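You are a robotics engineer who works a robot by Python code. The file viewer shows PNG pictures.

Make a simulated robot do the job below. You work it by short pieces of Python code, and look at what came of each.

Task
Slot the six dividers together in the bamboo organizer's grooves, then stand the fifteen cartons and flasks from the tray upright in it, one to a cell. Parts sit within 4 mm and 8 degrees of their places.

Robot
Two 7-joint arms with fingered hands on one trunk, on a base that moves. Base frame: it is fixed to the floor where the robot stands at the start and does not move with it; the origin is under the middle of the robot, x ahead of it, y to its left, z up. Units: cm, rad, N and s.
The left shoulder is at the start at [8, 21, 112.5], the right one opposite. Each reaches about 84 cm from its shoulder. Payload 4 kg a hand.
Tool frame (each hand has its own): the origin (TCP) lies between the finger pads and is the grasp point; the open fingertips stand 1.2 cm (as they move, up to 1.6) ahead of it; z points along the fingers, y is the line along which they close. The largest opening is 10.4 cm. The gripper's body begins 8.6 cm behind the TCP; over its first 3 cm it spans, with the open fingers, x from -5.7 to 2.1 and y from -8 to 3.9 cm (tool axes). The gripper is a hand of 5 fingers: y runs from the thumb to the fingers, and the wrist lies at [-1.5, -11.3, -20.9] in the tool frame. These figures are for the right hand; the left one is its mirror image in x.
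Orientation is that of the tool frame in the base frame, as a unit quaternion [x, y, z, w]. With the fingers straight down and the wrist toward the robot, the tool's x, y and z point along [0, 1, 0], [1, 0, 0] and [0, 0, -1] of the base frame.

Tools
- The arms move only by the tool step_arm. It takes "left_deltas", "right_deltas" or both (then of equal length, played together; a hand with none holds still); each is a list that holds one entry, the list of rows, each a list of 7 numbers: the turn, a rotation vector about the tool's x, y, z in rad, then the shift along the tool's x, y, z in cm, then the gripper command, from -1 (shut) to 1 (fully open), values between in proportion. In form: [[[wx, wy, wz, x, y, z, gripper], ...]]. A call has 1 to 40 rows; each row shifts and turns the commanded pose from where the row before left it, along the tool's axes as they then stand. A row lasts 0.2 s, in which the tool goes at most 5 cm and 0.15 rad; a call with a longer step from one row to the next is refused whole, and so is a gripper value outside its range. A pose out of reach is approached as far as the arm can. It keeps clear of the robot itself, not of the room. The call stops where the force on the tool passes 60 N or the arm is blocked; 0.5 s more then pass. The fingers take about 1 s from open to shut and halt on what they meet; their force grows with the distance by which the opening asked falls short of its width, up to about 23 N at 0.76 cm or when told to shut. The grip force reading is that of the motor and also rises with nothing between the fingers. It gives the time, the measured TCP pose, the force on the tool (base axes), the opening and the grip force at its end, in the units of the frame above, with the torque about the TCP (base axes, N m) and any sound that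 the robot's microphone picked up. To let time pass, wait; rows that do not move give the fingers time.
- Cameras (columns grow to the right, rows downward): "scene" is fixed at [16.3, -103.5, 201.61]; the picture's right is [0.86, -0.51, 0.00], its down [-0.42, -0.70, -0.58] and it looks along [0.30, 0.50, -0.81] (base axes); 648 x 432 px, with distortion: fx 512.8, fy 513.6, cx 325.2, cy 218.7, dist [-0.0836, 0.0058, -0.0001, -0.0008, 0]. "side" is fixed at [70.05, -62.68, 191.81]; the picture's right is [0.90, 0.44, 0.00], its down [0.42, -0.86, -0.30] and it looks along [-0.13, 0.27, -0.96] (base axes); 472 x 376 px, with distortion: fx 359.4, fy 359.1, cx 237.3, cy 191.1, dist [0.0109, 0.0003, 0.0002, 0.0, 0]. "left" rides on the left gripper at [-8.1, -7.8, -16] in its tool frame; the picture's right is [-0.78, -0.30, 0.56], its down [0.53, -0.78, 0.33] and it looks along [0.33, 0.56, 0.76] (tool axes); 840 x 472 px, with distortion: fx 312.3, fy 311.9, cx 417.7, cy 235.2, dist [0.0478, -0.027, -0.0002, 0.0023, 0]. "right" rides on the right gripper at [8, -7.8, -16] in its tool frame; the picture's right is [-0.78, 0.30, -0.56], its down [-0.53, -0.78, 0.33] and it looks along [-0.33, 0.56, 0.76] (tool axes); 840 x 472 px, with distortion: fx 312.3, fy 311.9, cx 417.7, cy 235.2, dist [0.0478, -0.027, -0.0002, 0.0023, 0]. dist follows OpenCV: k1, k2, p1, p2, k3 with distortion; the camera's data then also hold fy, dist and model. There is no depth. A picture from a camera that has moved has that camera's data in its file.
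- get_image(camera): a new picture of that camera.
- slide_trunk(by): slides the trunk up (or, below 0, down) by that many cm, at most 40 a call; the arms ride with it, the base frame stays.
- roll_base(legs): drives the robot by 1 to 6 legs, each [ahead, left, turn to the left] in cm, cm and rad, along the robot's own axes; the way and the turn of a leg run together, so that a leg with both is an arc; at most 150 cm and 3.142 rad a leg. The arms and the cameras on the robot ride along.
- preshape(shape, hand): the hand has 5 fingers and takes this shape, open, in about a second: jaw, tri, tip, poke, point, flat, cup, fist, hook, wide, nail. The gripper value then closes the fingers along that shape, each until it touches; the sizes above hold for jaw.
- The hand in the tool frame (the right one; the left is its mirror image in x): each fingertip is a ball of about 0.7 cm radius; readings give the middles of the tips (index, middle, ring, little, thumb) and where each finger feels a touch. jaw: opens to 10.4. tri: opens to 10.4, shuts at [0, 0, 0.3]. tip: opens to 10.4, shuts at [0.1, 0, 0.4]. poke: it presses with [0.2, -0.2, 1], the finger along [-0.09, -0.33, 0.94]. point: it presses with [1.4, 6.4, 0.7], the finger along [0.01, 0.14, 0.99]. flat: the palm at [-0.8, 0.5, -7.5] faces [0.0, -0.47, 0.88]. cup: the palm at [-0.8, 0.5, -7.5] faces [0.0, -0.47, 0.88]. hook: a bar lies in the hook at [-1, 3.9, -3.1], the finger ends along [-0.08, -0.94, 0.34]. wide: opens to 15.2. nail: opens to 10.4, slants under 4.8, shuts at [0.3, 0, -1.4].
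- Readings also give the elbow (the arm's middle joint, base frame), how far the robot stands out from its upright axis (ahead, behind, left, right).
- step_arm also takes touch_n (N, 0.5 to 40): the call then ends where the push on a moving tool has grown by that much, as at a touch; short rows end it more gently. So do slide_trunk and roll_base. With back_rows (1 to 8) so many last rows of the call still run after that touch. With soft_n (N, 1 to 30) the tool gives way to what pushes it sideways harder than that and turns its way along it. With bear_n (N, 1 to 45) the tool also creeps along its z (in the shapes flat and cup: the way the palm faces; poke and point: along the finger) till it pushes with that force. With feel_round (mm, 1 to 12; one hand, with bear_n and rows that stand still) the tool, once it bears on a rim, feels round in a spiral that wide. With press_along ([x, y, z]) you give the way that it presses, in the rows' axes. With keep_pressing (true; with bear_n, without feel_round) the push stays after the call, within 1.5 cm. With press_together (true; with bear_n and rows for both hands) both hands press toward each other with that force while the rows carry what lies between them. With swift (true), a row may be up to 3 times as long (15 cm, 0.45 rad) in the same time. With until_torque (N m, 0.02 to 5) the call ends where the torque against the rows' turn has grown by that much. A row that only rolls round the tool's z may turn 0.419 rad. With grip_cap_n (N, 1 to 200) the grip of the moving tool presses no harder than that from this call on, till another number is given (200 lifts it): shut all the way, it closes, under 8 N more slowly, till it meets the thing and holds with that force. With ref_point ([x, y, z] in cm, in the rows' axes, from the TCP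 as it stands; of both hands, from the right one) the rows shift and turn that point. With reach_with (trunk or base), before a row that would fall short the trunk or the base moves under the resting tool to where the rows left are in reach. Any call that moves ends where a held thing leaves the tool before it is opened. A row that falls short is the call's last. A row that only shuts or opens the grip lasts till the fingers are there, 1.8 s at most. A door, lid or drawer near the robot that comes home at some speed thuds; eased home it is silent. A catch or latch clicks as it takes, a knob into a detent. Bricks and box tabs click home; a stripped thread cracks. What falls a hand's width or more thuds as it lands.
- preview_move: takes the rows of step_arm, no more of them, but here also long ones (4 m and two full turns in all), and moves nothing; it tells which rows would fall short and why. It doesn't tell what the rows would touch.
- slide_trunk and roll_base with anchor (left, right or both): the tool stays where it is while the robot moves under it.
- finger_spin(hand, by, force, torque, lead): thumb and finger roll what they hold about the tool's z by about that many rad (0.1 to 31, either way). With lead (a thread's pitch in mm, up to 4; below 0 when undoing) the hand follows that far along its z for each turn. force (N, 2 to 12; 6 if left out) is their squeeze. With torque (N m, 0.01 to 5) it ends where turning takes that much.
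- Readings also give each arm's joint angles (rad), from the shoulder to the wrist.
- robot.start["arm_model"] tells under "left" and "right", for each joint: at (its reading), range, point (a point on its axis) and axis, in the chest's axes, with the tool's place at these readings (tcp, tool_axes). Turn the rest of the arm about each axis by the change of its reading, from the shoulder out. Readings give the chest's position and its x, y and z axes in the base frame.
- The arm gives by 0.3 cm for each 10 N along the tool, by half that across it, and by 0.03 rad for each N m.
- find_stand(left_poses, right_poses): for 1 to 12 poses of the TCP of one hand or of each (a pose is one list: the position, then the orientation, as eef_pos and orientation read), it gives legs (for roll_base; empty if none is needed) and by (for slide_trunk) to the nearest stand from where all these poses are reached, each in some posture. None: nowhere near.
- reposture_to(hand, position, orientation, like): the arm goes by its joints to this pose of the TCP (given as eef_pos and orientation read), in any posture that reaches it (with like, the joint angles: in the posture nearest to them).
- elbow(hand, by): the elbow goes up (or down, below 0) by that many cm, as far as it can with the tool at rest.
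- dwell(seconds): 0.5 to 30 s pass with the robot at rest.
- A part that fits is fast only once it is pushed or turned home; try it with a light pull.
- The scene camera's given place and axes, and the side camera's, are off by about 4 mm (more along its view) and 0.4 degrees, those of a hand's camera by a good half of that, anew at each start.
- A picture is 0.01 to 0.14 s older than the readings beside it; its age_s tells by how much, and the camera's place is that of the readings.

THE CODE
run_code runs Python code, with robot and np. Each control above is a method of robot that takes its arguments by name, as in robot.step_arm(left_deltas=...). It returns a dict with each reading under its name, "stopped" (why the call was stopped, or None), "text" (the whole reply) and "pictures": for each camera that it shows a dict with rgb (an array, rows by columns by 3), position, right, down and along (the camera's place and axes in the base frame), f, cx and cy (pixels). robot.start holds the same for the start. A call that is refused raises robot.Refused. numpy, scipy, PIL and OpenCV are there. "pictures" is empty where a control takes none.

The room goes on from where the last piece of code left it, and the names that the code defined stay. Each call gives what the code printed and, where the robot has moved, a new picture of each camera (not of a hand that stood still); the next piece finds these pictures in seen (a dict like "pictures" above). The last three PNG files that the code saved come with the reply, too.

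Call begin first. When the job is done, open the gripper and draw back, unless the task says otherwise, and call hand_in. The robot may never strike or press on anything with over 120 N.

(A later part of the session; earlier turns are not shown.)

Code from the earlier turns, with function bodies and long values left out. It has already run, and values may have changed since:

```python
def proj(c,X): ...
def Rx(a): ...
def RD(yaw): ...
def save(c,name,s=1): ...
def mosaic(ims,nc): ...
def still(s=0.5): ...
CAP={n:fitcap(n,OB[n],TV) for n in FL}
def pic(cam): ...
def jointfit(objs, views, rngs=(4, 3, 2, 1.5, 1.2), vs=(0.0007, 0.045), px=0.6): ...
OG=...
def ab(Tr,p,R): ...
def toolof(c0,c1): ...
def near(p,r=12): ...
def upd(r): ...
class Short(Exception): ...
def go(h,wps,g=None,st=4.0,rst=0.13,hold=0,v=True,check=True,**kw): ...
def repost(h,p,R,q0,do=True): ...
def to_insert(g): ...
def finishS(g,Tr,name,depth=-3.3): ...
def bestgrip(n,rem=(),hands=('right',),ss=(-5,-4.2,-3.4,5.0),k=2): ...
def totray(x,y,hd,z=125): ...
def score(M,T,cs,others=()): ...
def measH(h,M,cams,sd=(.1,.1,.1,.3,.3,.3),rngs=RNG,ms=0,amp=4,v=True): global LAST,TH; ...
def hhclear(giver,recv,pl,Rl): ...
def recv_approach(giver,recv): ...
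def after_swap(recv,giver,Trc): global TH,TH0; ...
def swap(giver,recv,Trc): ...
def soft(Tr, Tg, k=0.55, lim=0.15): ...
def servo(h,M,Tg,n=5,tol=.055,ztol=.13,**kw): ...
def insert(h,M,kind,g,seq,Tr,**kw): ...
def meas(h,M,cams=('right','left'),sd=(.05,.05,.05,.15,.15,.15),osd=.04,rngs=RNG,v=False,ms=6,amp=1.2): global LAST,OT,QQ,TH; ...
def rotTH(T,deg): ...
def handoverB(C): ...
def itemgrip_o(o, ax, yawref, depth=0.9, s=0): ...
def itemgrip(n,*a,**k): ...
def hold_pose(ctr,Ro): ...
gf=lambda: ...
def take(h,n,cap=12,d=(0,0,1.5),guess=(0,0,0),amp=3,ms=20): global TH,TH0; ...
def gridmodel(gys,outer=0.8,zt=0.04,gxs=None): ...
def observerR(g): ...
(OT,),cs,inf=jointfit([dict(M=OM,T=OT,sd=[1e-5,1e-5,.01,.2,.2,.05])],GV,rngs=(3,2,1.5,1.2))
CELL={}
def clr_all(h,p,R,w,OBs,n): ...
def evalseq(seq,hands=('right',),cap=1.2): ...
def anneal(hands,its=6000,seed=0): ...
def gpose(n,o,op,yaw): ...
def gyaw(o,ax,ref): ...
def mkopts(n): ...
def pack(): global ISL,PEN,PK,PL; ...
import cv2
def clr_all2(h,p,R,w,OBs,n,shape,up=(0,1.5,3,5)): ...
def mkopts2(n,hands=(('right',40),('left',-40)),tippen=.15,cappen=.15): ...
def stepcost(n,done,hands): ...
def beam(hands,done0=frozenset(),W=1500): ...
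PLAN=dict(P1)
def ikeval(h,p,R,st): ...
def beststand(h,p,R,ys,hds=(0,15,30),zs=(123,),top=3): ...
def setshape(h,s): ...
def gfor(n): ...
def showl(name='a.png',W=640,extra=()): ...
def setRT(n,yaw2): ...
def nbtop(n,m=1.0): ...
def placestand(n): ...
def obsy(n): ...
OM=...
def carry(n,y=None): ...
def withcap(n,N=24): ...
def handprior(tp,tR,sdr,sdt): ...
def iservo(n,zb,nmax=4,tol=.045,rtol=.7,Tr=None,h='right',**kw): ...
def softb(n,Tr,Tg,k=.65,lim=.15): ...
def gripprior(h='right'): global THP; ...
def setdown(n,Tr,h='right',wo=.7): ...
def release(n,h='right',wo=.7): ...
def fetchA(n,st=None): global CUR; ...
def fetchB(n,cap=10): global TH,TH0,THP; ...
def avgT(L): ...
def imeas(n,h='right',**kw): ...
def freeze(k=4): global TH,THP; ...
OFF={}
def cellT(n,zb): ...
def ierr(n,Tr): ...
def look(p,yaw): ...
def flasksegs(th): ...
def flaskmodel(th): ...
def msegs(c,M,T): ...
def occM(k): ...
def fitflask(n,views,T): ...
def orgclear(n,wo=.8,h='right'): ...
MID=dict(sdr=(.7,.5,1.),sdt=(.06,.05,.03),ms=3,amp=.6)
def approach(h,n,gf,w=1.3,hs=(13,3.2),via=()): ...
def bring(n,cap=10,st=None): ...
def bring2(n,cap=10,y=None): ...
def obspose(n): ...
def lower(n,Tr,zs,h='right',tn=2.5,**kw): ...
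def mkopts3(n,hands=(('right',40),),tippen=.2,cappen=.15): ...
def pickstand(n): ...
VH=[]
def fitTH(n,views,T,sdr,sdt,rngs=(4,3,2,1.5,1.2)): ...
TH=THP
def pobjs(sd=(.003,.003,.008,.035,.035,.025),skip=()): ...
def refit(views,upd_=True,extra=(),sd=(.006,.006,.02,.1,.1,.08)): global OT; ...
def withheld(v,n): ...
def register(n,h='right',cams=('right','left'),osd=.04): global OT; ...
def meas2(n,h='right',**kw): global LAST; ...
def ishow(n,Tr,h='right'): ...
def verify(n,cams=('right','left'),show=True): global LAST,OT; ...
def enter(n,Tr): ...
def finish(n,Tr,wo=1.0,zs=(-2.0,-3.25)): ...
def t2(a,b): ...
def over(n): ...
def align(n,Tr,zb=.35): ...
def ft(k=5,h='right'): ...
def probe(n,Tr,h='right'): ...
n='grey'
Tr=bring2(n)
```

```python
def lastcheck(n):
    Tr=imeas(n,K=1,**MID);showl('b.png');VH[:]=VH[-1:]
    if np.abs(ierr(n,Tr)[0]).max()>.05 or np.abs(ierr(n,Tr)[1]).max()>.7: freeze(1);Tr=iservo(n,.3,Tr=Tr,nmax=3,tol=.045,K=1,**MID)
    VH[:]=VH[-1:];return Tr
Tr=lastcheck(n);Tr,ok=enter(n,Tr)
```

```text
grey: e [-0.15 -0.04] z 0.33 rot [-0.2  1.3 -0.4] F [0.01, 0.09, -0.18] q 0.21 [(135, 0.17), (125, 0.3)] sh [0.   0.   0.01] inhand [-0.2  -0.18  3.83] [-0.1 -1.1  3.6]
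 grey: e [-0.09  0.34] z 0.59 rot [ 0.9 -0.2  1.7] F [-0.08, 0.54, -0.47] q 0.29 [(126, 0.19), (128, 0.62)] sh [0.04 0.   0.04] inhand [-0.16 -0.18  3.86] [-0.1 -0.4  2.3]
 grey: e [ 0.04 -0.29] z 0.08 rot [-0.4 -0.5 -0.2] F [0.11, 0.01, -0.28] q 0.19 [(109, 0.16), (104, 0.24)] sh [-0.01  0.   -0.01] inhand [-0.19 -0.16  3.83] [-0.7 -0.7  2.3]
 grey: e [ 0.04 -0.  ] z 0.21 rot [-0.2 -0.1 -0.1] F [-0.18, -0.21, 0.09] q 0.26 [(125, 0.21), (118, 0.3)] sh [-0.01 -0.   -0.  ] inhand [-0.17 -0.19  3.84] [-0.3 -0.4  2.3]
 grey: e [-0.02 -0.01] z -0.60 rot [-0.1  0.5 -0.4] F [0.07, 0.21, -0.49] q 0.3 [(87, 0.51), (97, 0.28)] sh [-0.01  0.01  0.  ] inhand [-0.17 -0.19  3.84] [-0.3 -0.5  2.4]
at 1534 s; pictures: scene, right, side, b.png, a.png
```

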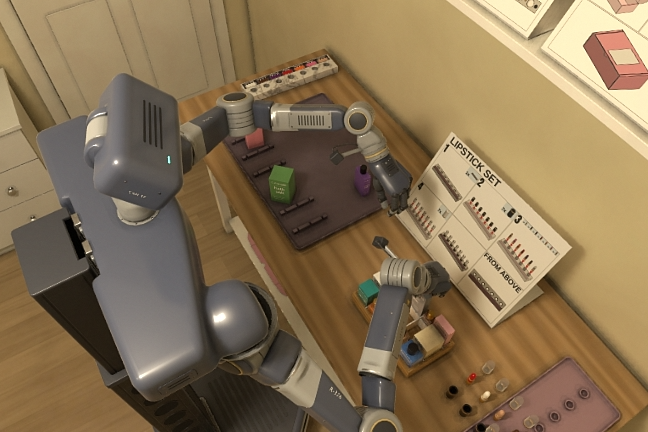

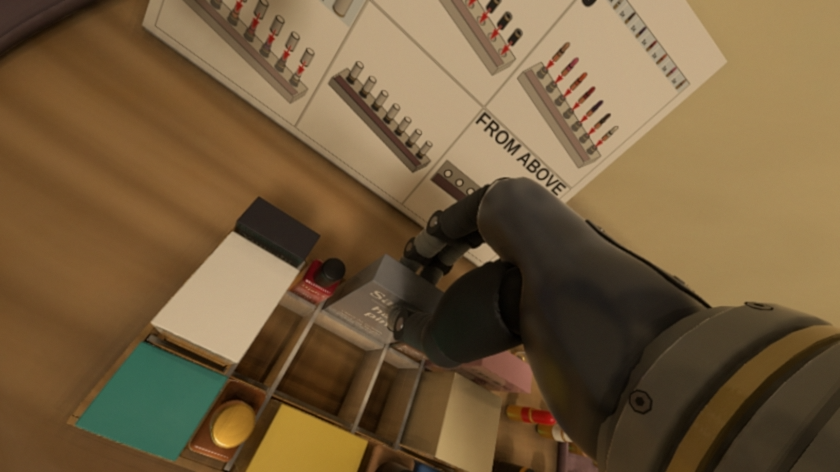

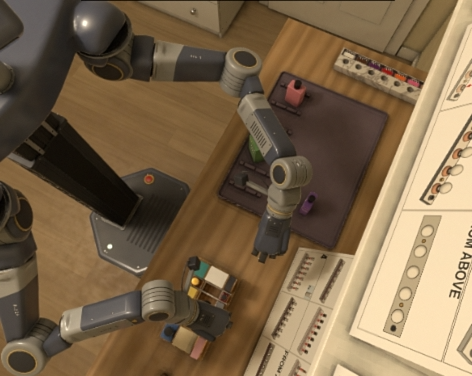

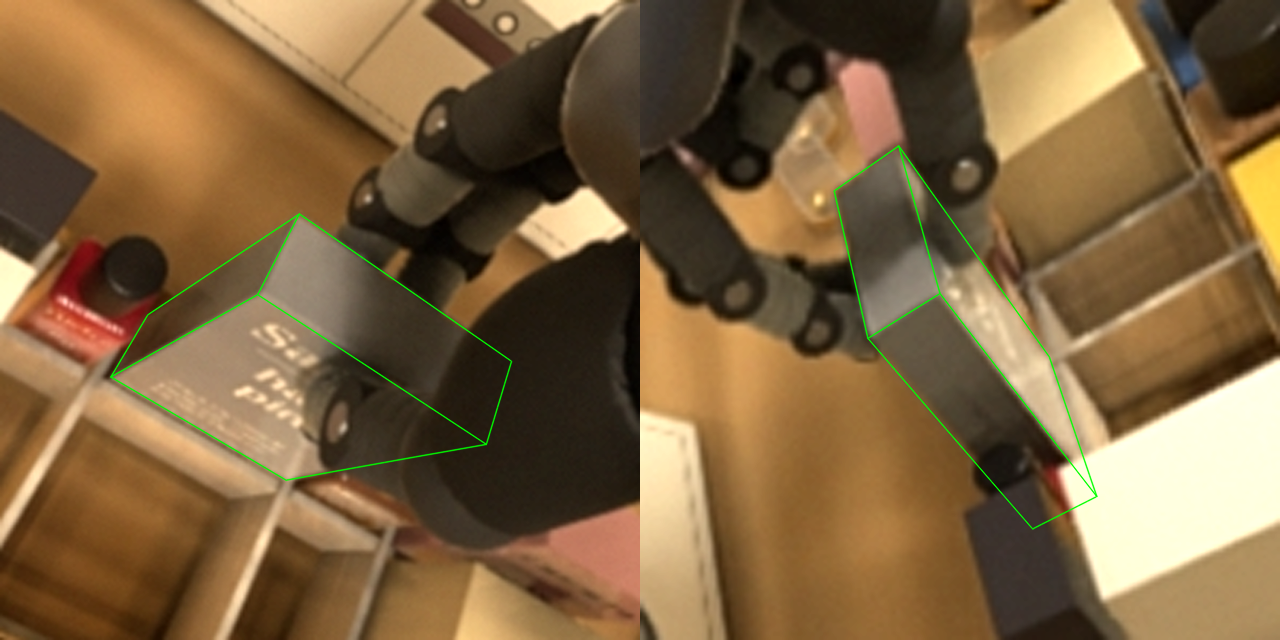

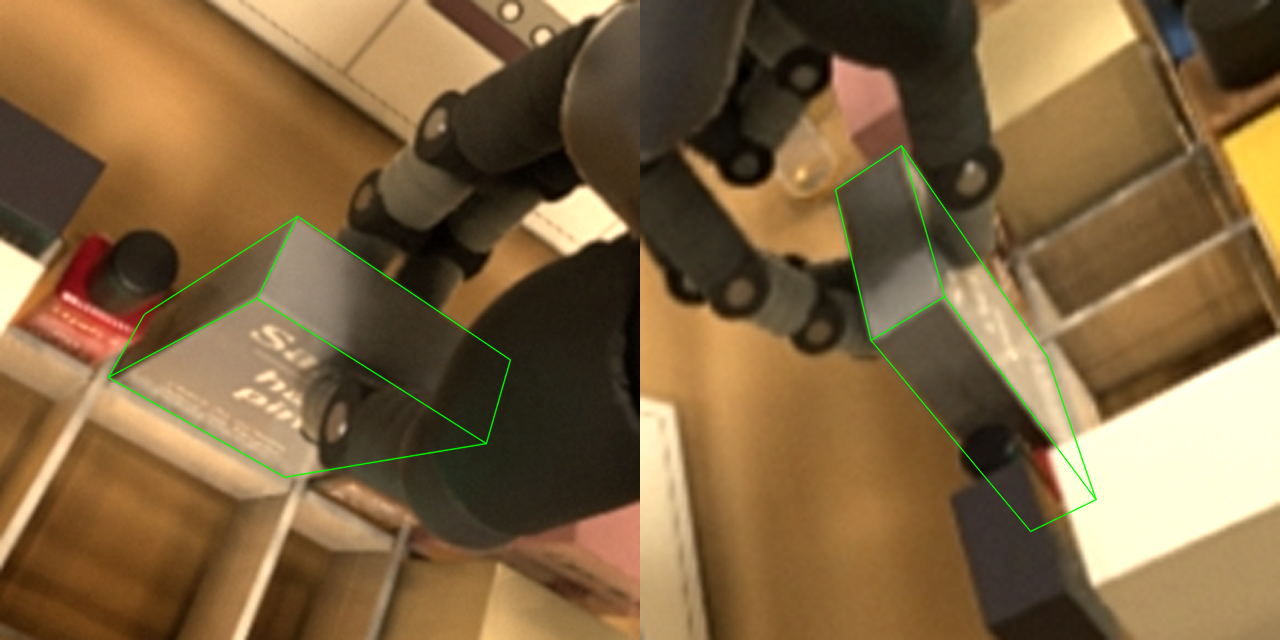

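```python
freeze(1);Tr=finish(n,Tr)
```

```text
grey: e [ 0.07 -0.01] z -1.96 rot [-0.3 -0.1 -0.5] F [-0.29, -0.35, -0.52] q 0.34 [(78, 0.31), (90, 0.33)] sh [ 0.01  0.01 -0.  ] inhand [-0.19 -0.19  3.85] [-0.2 -0.9  2.5]
 grey: e [ 0.06 -0.01] z -3.31 rot [-0.1 -0.2 -0.2] F [-0.46, -0.15, -0.81] q 0.32 [(68, 0.24), (73, 0.3)] sh [ 0.01 -0.01 -0.01] inhand [-0.19 -0.18  3.85] [-0.2 -0.8  2.5]
  down: stopped in row 5 (right hand): the force on the tool changed by as much as was asked; the commanded pose now lies on the row's line, as far along as the tool got [-0.16, -0.5, 0.36]
 grey: e [ 0.03 -0.  ] z -3.59 rot [-0.2 -0.2 -0.4] F [-0.16, -0.5, 0.36] q 0.32 [(62, 0.29), (69, 0.29)] sh [-0. -0.  0.] inhand [-0.18 -0.19  3.85] [-0.2 -0.9  2.5]
  opened 1.34 -> 2.81 None [0.06, -0.11, 0.11]
PLACED grey: e [0.13 0.06] z -3.55 rot [-0.1 -0.7  0.2] org [ 60.68 -68.53  84.23] -0.59 {0: (205, 0.34), 1: (200, 0.36), 100: (92, 0.16), 101: (95, 0.22)}
at 1545 s; pictures: scene, right, side, a.png
```

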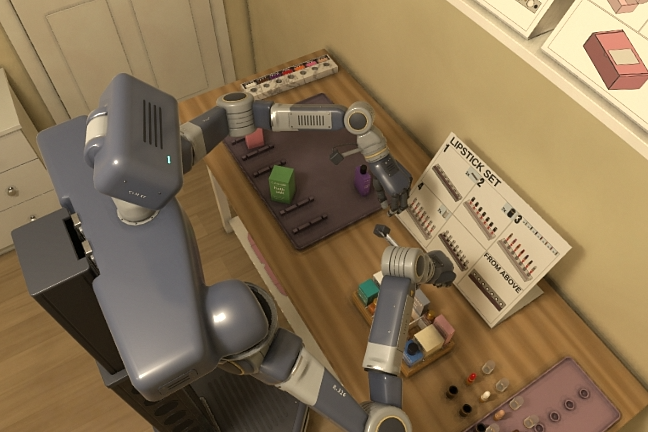

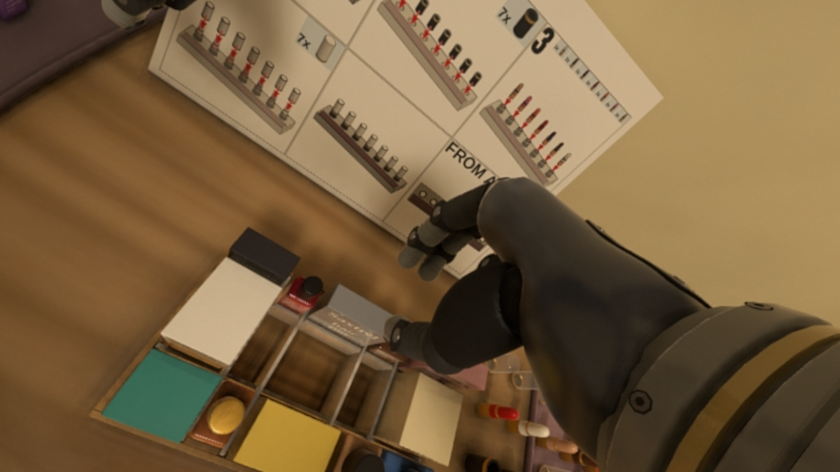

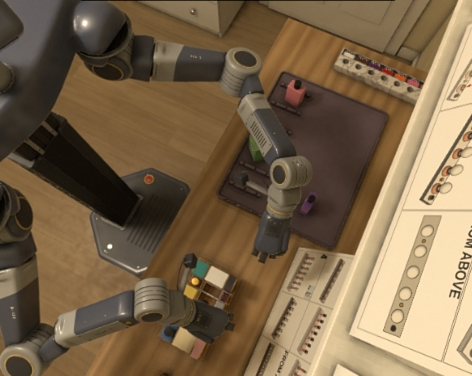

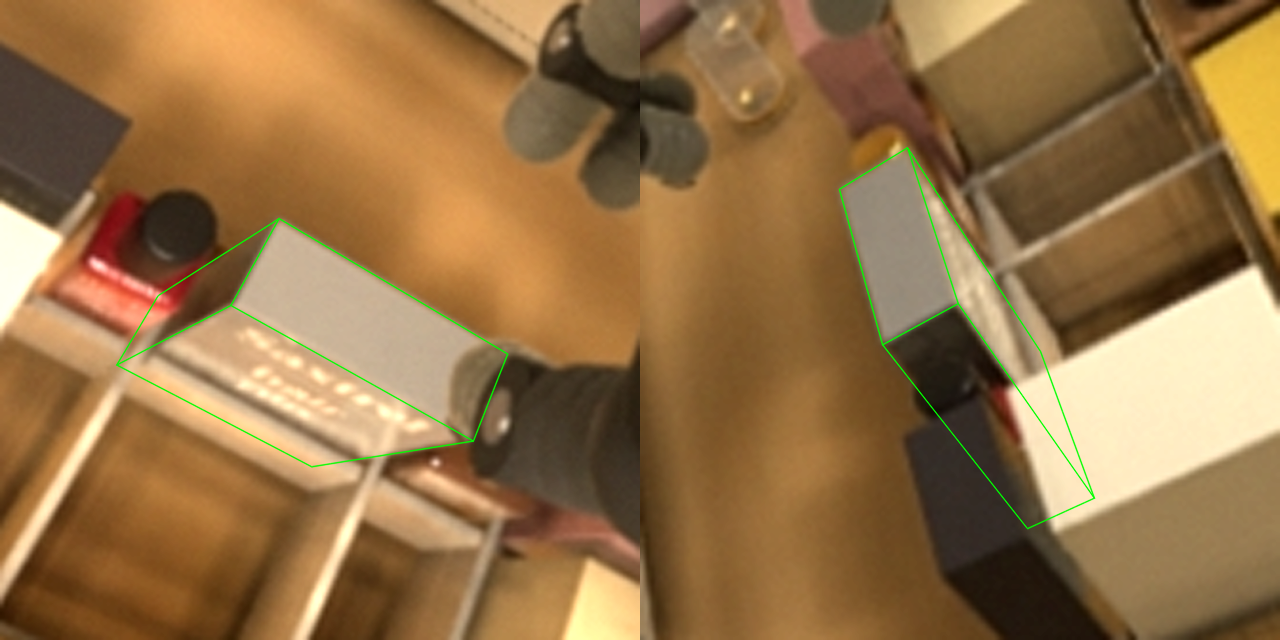

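```python
VH.clear();SV=[pic('left'),pic('right')]
go('left',[(np.array([68,-52,104.]),RD(-95)@Rx(-6))],v=False);still();SV.append(pic('left'))
go('left',[(np.array([62,-36,106.]),RD(-55))],v=False)
for p,yw in[((68,-76,101),0),((64,-68,102),-15),((62,-66,101),45),((60,-66,101),90),((69,-63,102),85)]:
    try: go('right',[(np.array(p,float),RD(yw))],v=False,rst=.1);still();SV.append(pic('right'))
    except Short as e: print(p,yw,e)
_=refit(SV);_=refit(SV,sd=(.004,.004,.02,.06,.06,.05));Ts,cs,inf=_
save(mosaic([cv2.resize(c['rgb'],(630,354)) for c in SV]+[np.zeros((354,630,3),np.uint8)]*(len(SV)%2),2),'a.png')
```

```text
brown    e [0.09 0.05] z -3.65 rot [0.2 0.  0. ] n 180 q 0.43
  red      e [ 0.04 -0.05] z -3.44 rot [0.3 0.3 0.3] n 196 q 0.39
  black    e [-0.01  0.07] z -3.49 rot [-0.1 -0.1 -0. ] n 613 q 0.17
  orange   e [0.02 0.12] z -3.52 rot [0.5 0.4 1.3] n 336 q 0.31
  yellow   e [-0.05  0.  ] z -3.53 rot [-0.3 -0.3 -0.1] n 800 q 0.21
  tan      e [ 0.06 -0.01] z -3.47 rot [ 0.2 -0.1 -0.5] n 441 q 0.29
  blue     e [-0.01 -0.14] z -3.61 rot [0.3 0.5 0.1] n 292 q 0.28
  teal     e [ 0.02 -0.16] z -3.47 rot [-0.3 -0.2  0.7] n 773 q 0.20
  white    e [ 0.1  -0.04] z -3.49 rot [-0.1 -0.1 -0.5] n 967 q 0.17
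  cream    e [ 0.01 -0.09] z -3.55 rot [-0.4  0.1  0.7] n 691 q 0.15
  pinkbox  e [ 0.07 -0.05] z -3.51 rot [-0.6 -0.8  1.6] n 496 q 0.21
  grey     e [0.13 0.04] z -3.53 rot [-0.1 -0.6  0.4] n 768 q 0.17
  org [ 60.62 -68.5   84.21] -0.47 [(222, 0.39), (219, 0.32), (222, 0.39), (170, 0.26), (272, 0.28), (215, 0.4), (231, 0.39), (194, 0.36)]
  brown    e [0.1  0.06] z -3.68 rot [ 0.3 -0.  -0. ] n 181 q 0.41
  red      e [ 0.04 -0.04] z -3.42 rot [0.4 0.4 0.6] n 198 q 0.36
  black    e [-0.01  0.07] z -3.48 rot [-0.1 -0.1 -0. ] n 611 q 0.15
  orange   e [0.01 0.11] z -3.52 rot [0.5 0.6 1.6] n 342 q 0.30
  yellow   e [-0.04  0.  ] z -3.53 rot [-0.3 -0.4 -0.1] n 799 q 0.20
  tan      e [ 0.06 -0.  ] z -3.47 rot [ 0.3 -0.2 -0.5] n 440 q 0.32
  blue     e [-0.03 -0.14] z -3.63 rot [ 0.4  0.6 -0. ] n 292 q 0.28
  teal     e [ 0.02 -0.15] z -3.46 rot [-0.3 -0.1  0.7] n 771 q 0.20
  white    e [ 0.1  -0.04] z -3.49 rot [-0.1 -0.1 -0.5] n 966 q 0.18
  cream    e [ 0.01 -0.1 ] z -3.54 rot [-0.4  0.1  0.7] n 693 q 0.15
  pinkbox  e [ 0.07 -0.06] z -3.50 rot [-0.7 -0.8  1.6] n 497 q 0.21
  grey     e [0.13 0.04] z -3.52 rot [-0.  -0.6  0.4] n 772 q 0.18
  org [ 60.62 -68.5   84.2 ] -0.47 [(225, 0.38), (219, 0.31), (224, 0.38), (173, 0.25), (271, 0.27), (216, 0.39), (231, 0.39), (196, 0.38)]
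at 1560 s; pictures: scene, right, left, side, a.png
```

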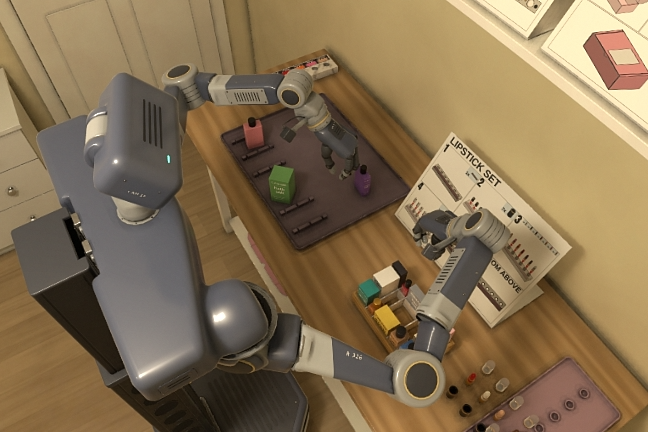

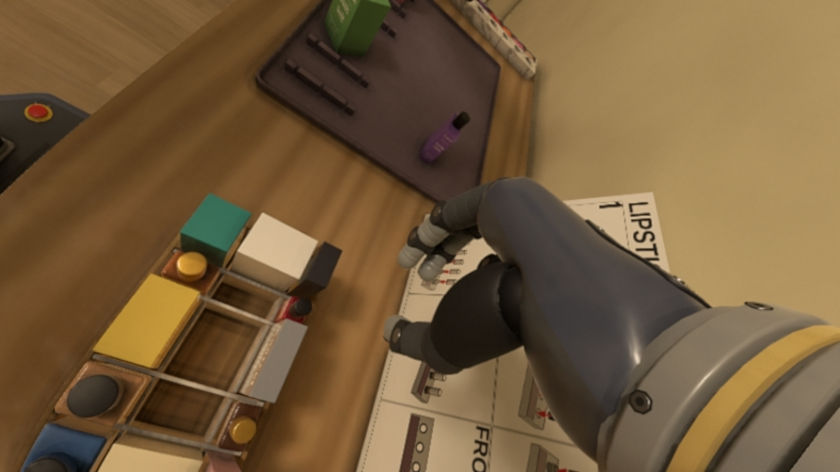

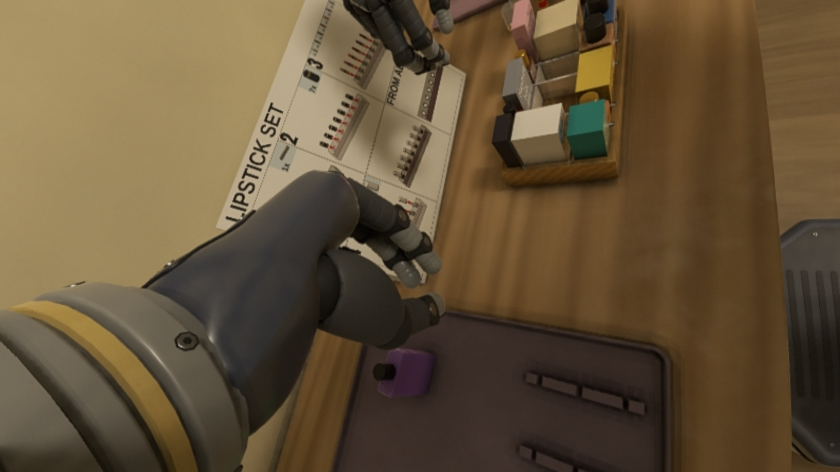

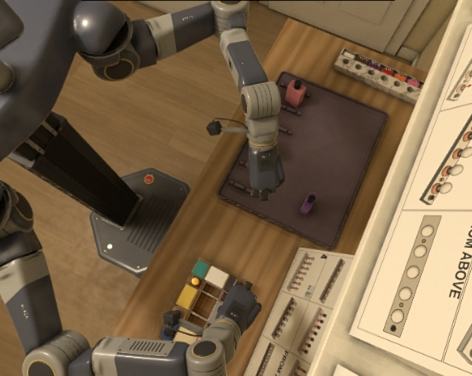

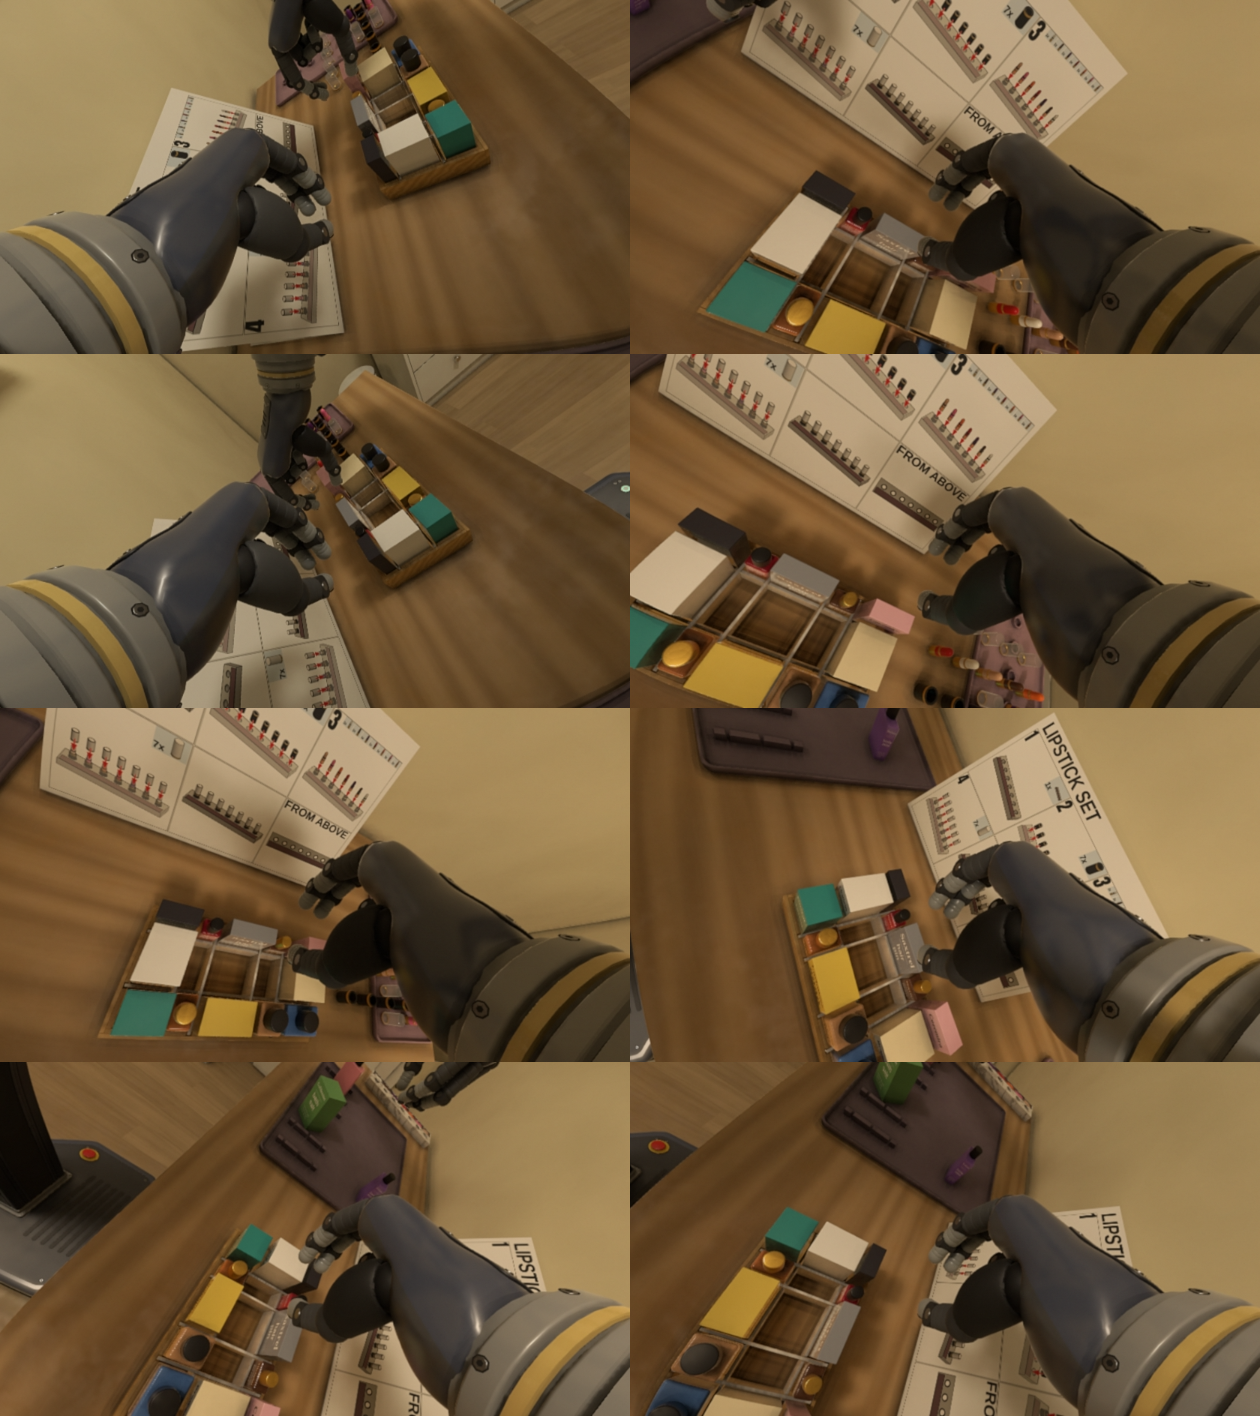

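```python
def toporg(c,z=.04,x0=-3.5,x1=5.2,y0=-7.5,y1=8.5,s=45):
    xs=np.arange(x1,x0,-1/s);ys=np.arange(y1,y0,-1/s);P=np.stack(np.meshgrid(xs,ys,indexing='ij'),-1).reshape(-1,2)
    uv=proj(c,OT[0]+np.c_[P,np.full(len(P),z)]@OT[1].T).reshape(len(xs),len(ys),2).astype(np.float32)
    return cv2.remap(c['rgb'],uv[...,0],uv[...,1],cv2.INTER_CUBIC),xs,ys
ims=[]
for j in(1,3,4,5,6,7):
    im,xs,ys=toporg(cs[j]);g=im.astype(float).mean(2);out=[]
    for yy in OG[7:11]:
        m=(xs>-1.2)&(xs<2.6);pr=g[m].mean(0);w=np.abs(ys-yy)<.45;d=np.gradient(cv2.GaussianBlur(pr[None],(0,0),1.5)[0])[w];out.append((round(ys[w][d.argmax()]-yy,2),round(ys[w][d.argmin()]-yy,2)))
    o2=[]
    for xx in OG[5:7]:
        m=(ys>-1.5)&(ys<3.2);pr=g[:,m].mean(1);w=np.abs(xs-xx)<.45;d=np.gradient(cv2.GaussianBlur(pr[None],(0,0),1.5)[0])[w];o2.append((round(xs[w][d.argmax()]-xx,2),round(xs[w][d.argmin()]-xx,2)))
    print(j,((cs[j]['position']-OT[0])@OT[1]).round(0),[tuple(map(float,o)) for o in out],[tuple(map(float,o)) for o in o2])
    im=np.clip(im*1.7,0,255).astype(np.uint8)
    for k in('purple','green','rose'):
        cx,cy,sx,sy=CELL[k][:4];f=lambda x,y:(int(round((8.5-y)*45)),int(round((5.2-x)*45)))
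        cv2.rectangle(im,f(cx+sx/2,cy+sy/2),f(cx-sx/2,cy-sy/2),(0,255,0),1)
    ims.append(im)
save(mosaic(ims,2),'a.png')
```

```text
1 [-3.  8. 29.] [(-0.44, -0.17), (0.14, -0.17), (0.14, -0.19), (0.15, -0.16)] [(-0.3, -0.17), (0.14, 0.41)]
3 [-1.  0. 33.] [(0.09, 0.32), (0.16, -0.17), (0.14, -0.19), (-0.4, -0.18)] [(0.37, 0.21), (0.17, 0.39)]
4 [-2. 10. 34.] [(-0.22, -0.44), (0.14, -0.17), (0.16, -0.19), (0.17, -0.14)] [(-0.32, -0.1), (0.12, 0.41)]
5 [-10.   2.  33.] [(0.09, 0.38), (0.16, -0.24), (0.14, -0.19), (0.13, -0.18)] [(0.43, 0.25), (0.12, 0.43)]
6 [-9. -6. 33.] [(0.09, -0.22), (0.16, -0.17), (0.14, -0.19), (-0.45, -0.16)] [(0.37, 0.08), (0.12, 0.43)]
7 [-0. -2. 34.] [(0.09, -0.22), (0.16, -0.17), (0.16, -0.19), (-0.36, -0.18)] [(0.39, 0.19), (0.14, 0.39)]
at 1560 s; pictures: a.png
```

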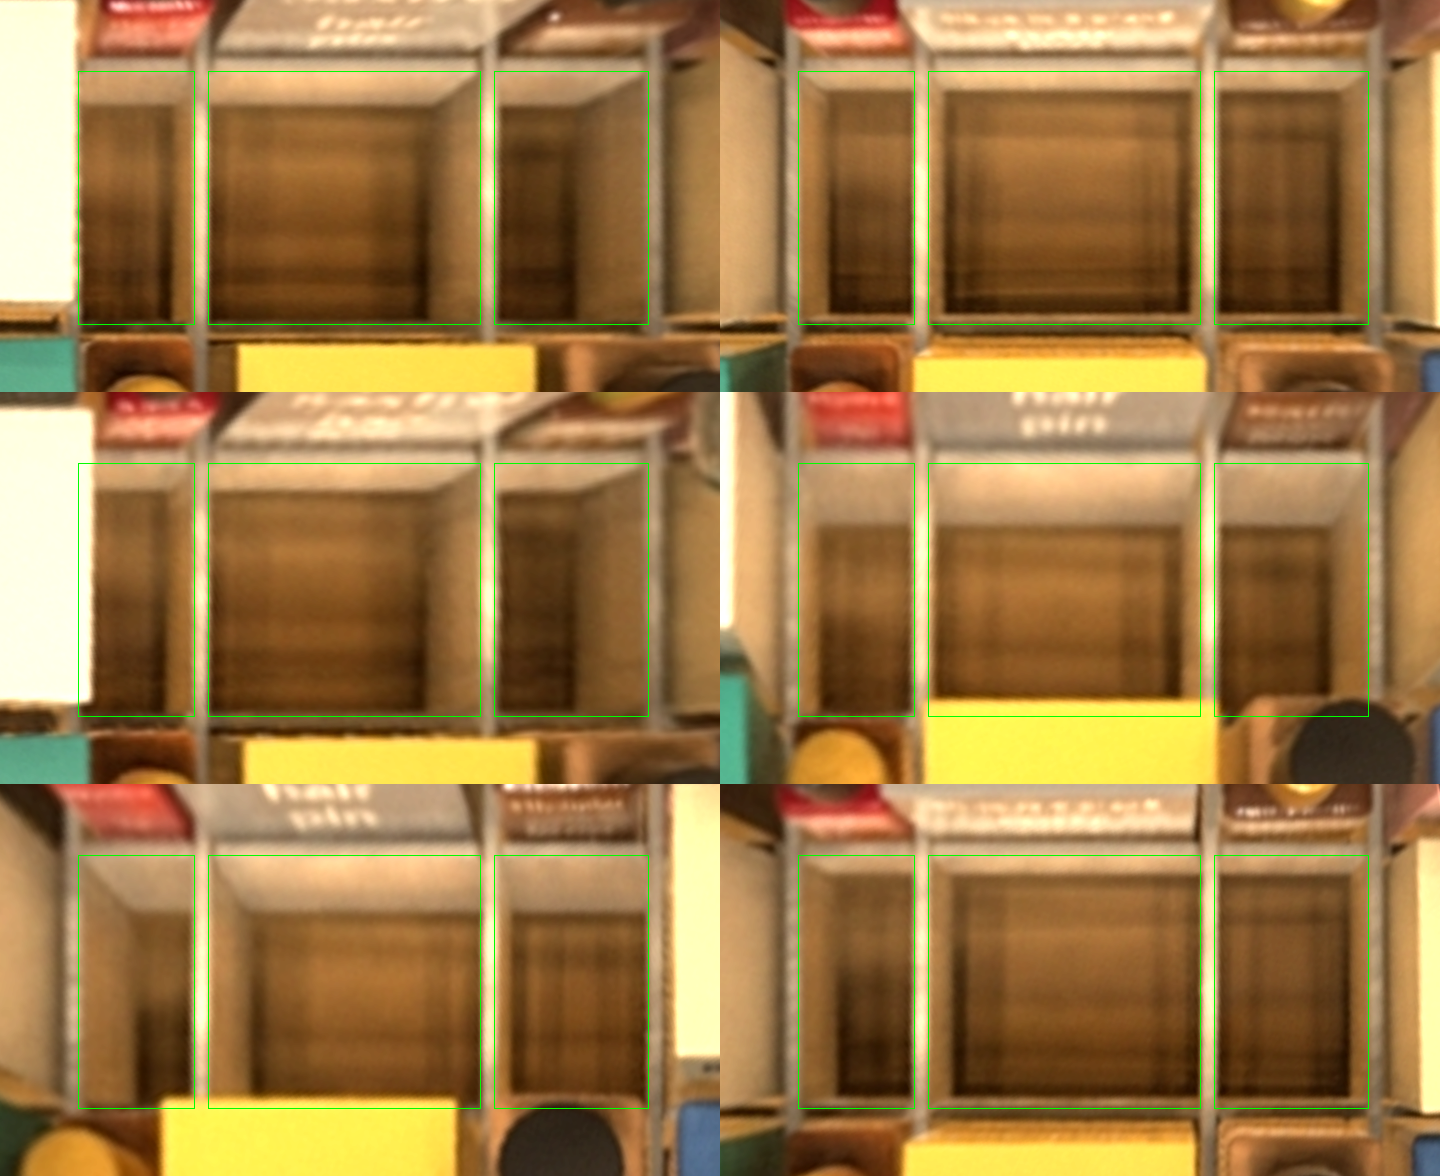

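```python
def register(n,h='right',cams=('right','left'),osd=.04):
    global OT
    vs=[pic(k) for k in cams];i=cams.index(h);ch=vs[i]
    Ts,cs,inf=jointfit([dict(M=OM,T=OT,sd=[1e-5,1e-5,osd/15,osd,osd,.01])]+pobjs(sd=(.002,.002,.005,.02,.02,.02))+[dict(M=occM(n),T=ab(TH,ch['tp'],ch['tR']),sd=[1e-4]*6,occ=True)],vs,(6,4,3,2,1.5,1.2) if osd>.1 else (5,3.5,2.5,1.5,1.2))
    OT=Ts[0];tp,tR=toolof(ch,cs[i]);oth=[(OM,OT)]+[(o['O'],o['T']) for o in pobjs()]
    bad=[(o['name'],[v for t,v in inf['q'].items() if t//100==k+1]) for k,o in enumerate(pobjs()) if o['name'] not in CAP and any(v[0]>30 and v[1]>.5 for t,v in inf['q'].items() if t//100==k+1)]
    if bad: print('   landmarks fit badly',bad)
    inf['q']={k:v for k,v in inf['q'].items() if k<100};return [(c,tp,tR,oth) for c in cs],inf
OFF.update(green=np.array([.02,-.015]),purple=np.array([.02,-.035]),rose=np.array([.02,-.02]))
n='green';print({k:v for k,v in PLAN[n].items() if k not in('pk','pl')},orgclear(n,.7));fetchA(n)
```

```text
{'h': 'right', 'ax': 1, 'cap': 0, 'dep': 0.3, 's': 0, 'pitch': 0, 'w': np.float64(5.831335801564012), 'shape': 'tri', 'yaw': np.float64(-46.08584964745873), 'yaw2': np.float64(89.54195612175494), 'drop': 0, 'pen': 0.06} ([4.88, 4.91], [(0.84, 'white'), (1.79, 'grey'), (1.95, 'red')])
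green yaw 134 (0.52, np.float64(-37.0), 15, 124, np.float64(0.56), [0.1, 1.2, -1.4, 1.0, 1.7, -1.3, -1.3], [53.0, -52.0, 112.0])
drive None [ 13.85 -36.84  14.84 123.41]
trunk None 123.74
right p=[ 55.05 -16.88 103.05] err=[ 0.06 -0.09  0.08] [-0.2 -0.1 -0.1] F=[-0.2, 0.2, -0.2] w=7.36 q=[ 0.1  1.4 -1.2  1.1  1.8 -1.5 -1.1] elb=[ 56. -52. 117.] stop=None
  recheck ['green'] suspect: []
  green: moved [0.   0.04 0.   0.11] n=241 q=0.09
  clear [(16.4, 'purple'), (17.02, 'rose')]
fine right [ 55.14 -17.    93.96] err [-0.03  0.06 -0.04] [ 0.29  0.17 -0.29]
  recheck ['green'] suspect: []
  green: moved [-0.05 -0.12  0.    0.15] n=203 q=0.17
at 1575 s; pictures: scene, right, left, side, c.png
```

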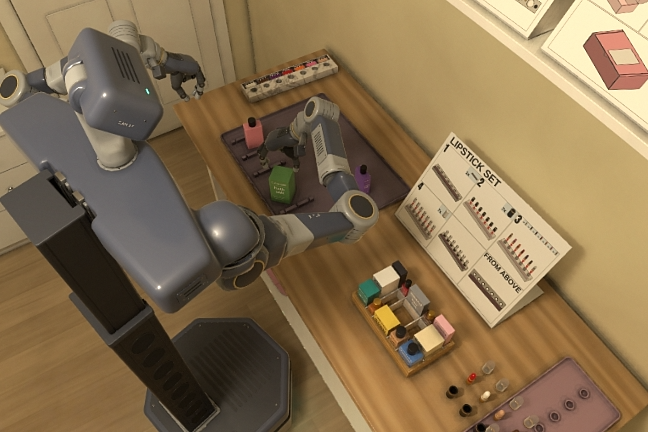

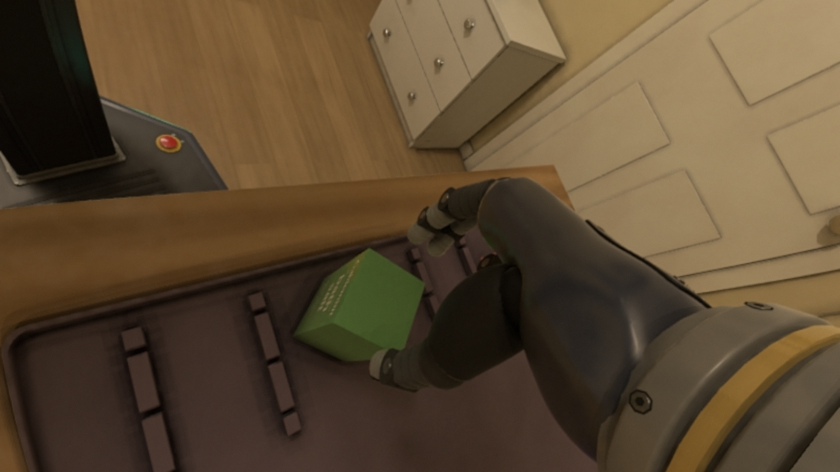

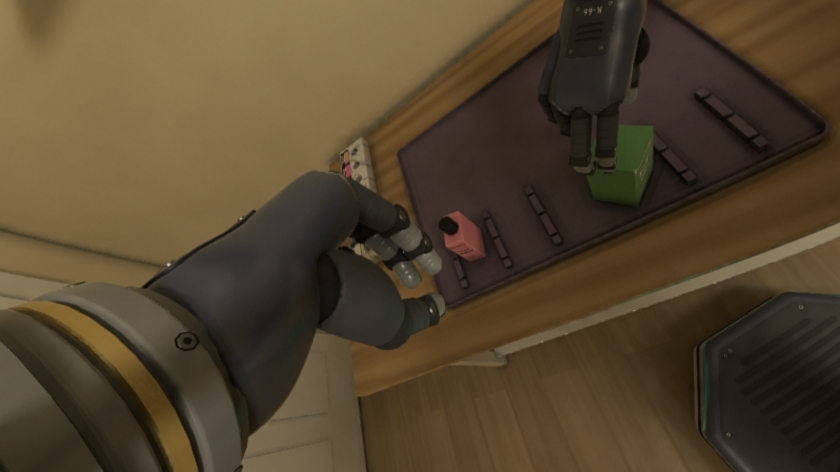

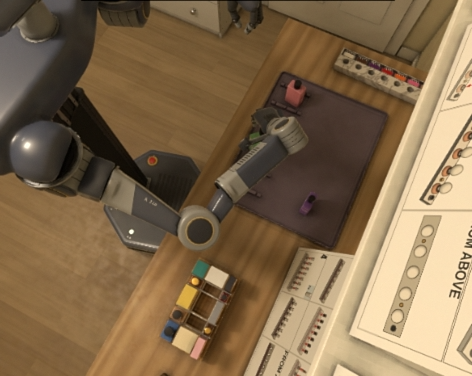

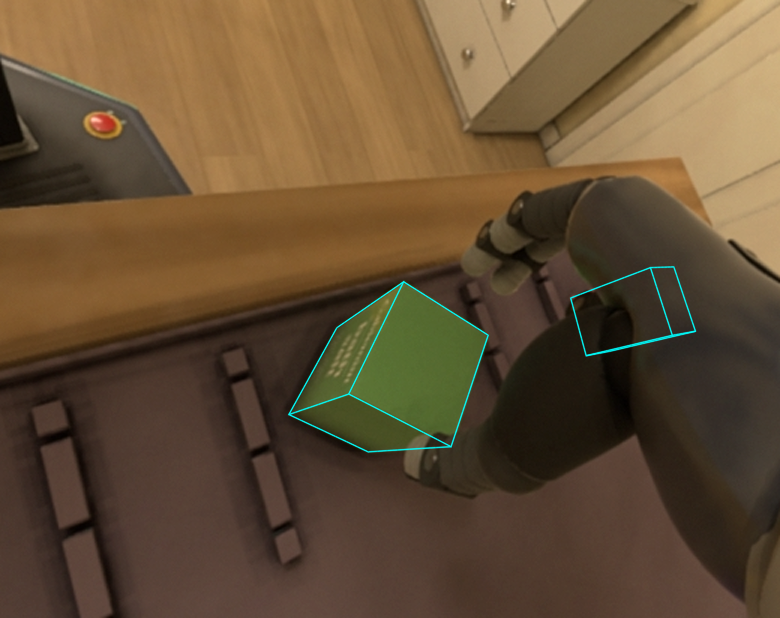

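```python
PLAN[n]=dict(PLAN[n],dep=.45);print(orgclear(n,.7))
Tr=bring2(n,cap=12)
```

```text
([4.73, 4.76], [(0.78, 'white'), (1.79, 'grey'), (1.92, 'red')])
fine right [ 55.03 -17.06  89.83] err [0.04 0.01 0.15] [ 0.15 -0.03  0.22]
  tips [ 0.95  4.18  0.41 -0.8   4.27  0.36  0.05 -4.43  0.28] stop None
  green: moved [ 0.04  0.05 -0.   -0.31] n=161 q=0.11
  grip 5.1 11.6
  prior [-0.05 -0.3   4.38] rz 1.0 was -0.2 touch [[0.88, 2.59, 0.33], [-0.88, 2.56, 0.4], None, None, [0.0, -3.19, 0.37]]
in hand [-0.17 -0.27  4.44] [ 0.1 -0.2  0.5] {0: (161, 0.12)} score 112 [0.12 0.09 0.13 0.04 0.05 0.03]
F [0.23, 0.23, -1.48] T [0.03, 0.02, -0.01]
  recheck [] suspect: []
place stand [(np.float64(0.55), -48, np.float64(0.55)), (np.float64(0.55), -52, np.float64(0.58)), (np.float64(0.55), -56, np.float64(0.62))]
drive None [ 12.68 -47.99  -0.   123.91]
 green: e [ 0.03 -0.1 ] z 8.71 rot [-0.6  0.  -0.1] F [0.28, -0.31, -1.13] q 0.28 [(157, 0.25), (171, 0.27)] sh [0.   0.   0.01] inhand [-0.17 -0.38  4.36] [ 0.7 -0.2  0.5]
  org [ 60.6  -68.58  84.2 ] -0.47
 green: e [0.02 0.25] z 6.38 rot [ 0.2 -0.1  0.3] F [-0.06, -0.17, -1.35] q 0.32 [(179, 0.25), (187, 0.33)] sh [ 0.    0.   -0.01] inhand [-0.17 -0.34  4.37] [ 0.3 -0.2  0.5]
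 green: e [0.02 0.05] z 6.27 rot [ 0.5 -0.2  0.4] F [0.06, -0.18, -1.64] q 0.3 [(177, 0.19), (185, 0.44)] sh [ 0.01  0.   -0.01] inhand [-0.19 -0.3   4.43] [-0.  -0.2  0.3]
 green: e [-0.01 -0.04] z 2.85 rot [ 0.   0.1 -0.2] F [-0.03, -0.39, -1.35] q 0.3 [(172, 0.15), (185, 0.37)] sh [ 0.01 -0.01  0.02] inhand [-0.19 -0.3   4.43] [ 0.  -0.2  0.3]
 green: e [-0.02  0.02] z 0.33 rot [ 0.1  0.2 -0.1] F [-0.36, 0.01, -1.19] q 0.29 [(147, 0.18), (152, 0.26)] sh [ 0.01  0.01 -0.02] inhand [-0.19 -0.3   4.44] [ 0.1 -0.2  0.3]
at 1606 s; pictures: scene, right, left, side, b.png, a.png
```

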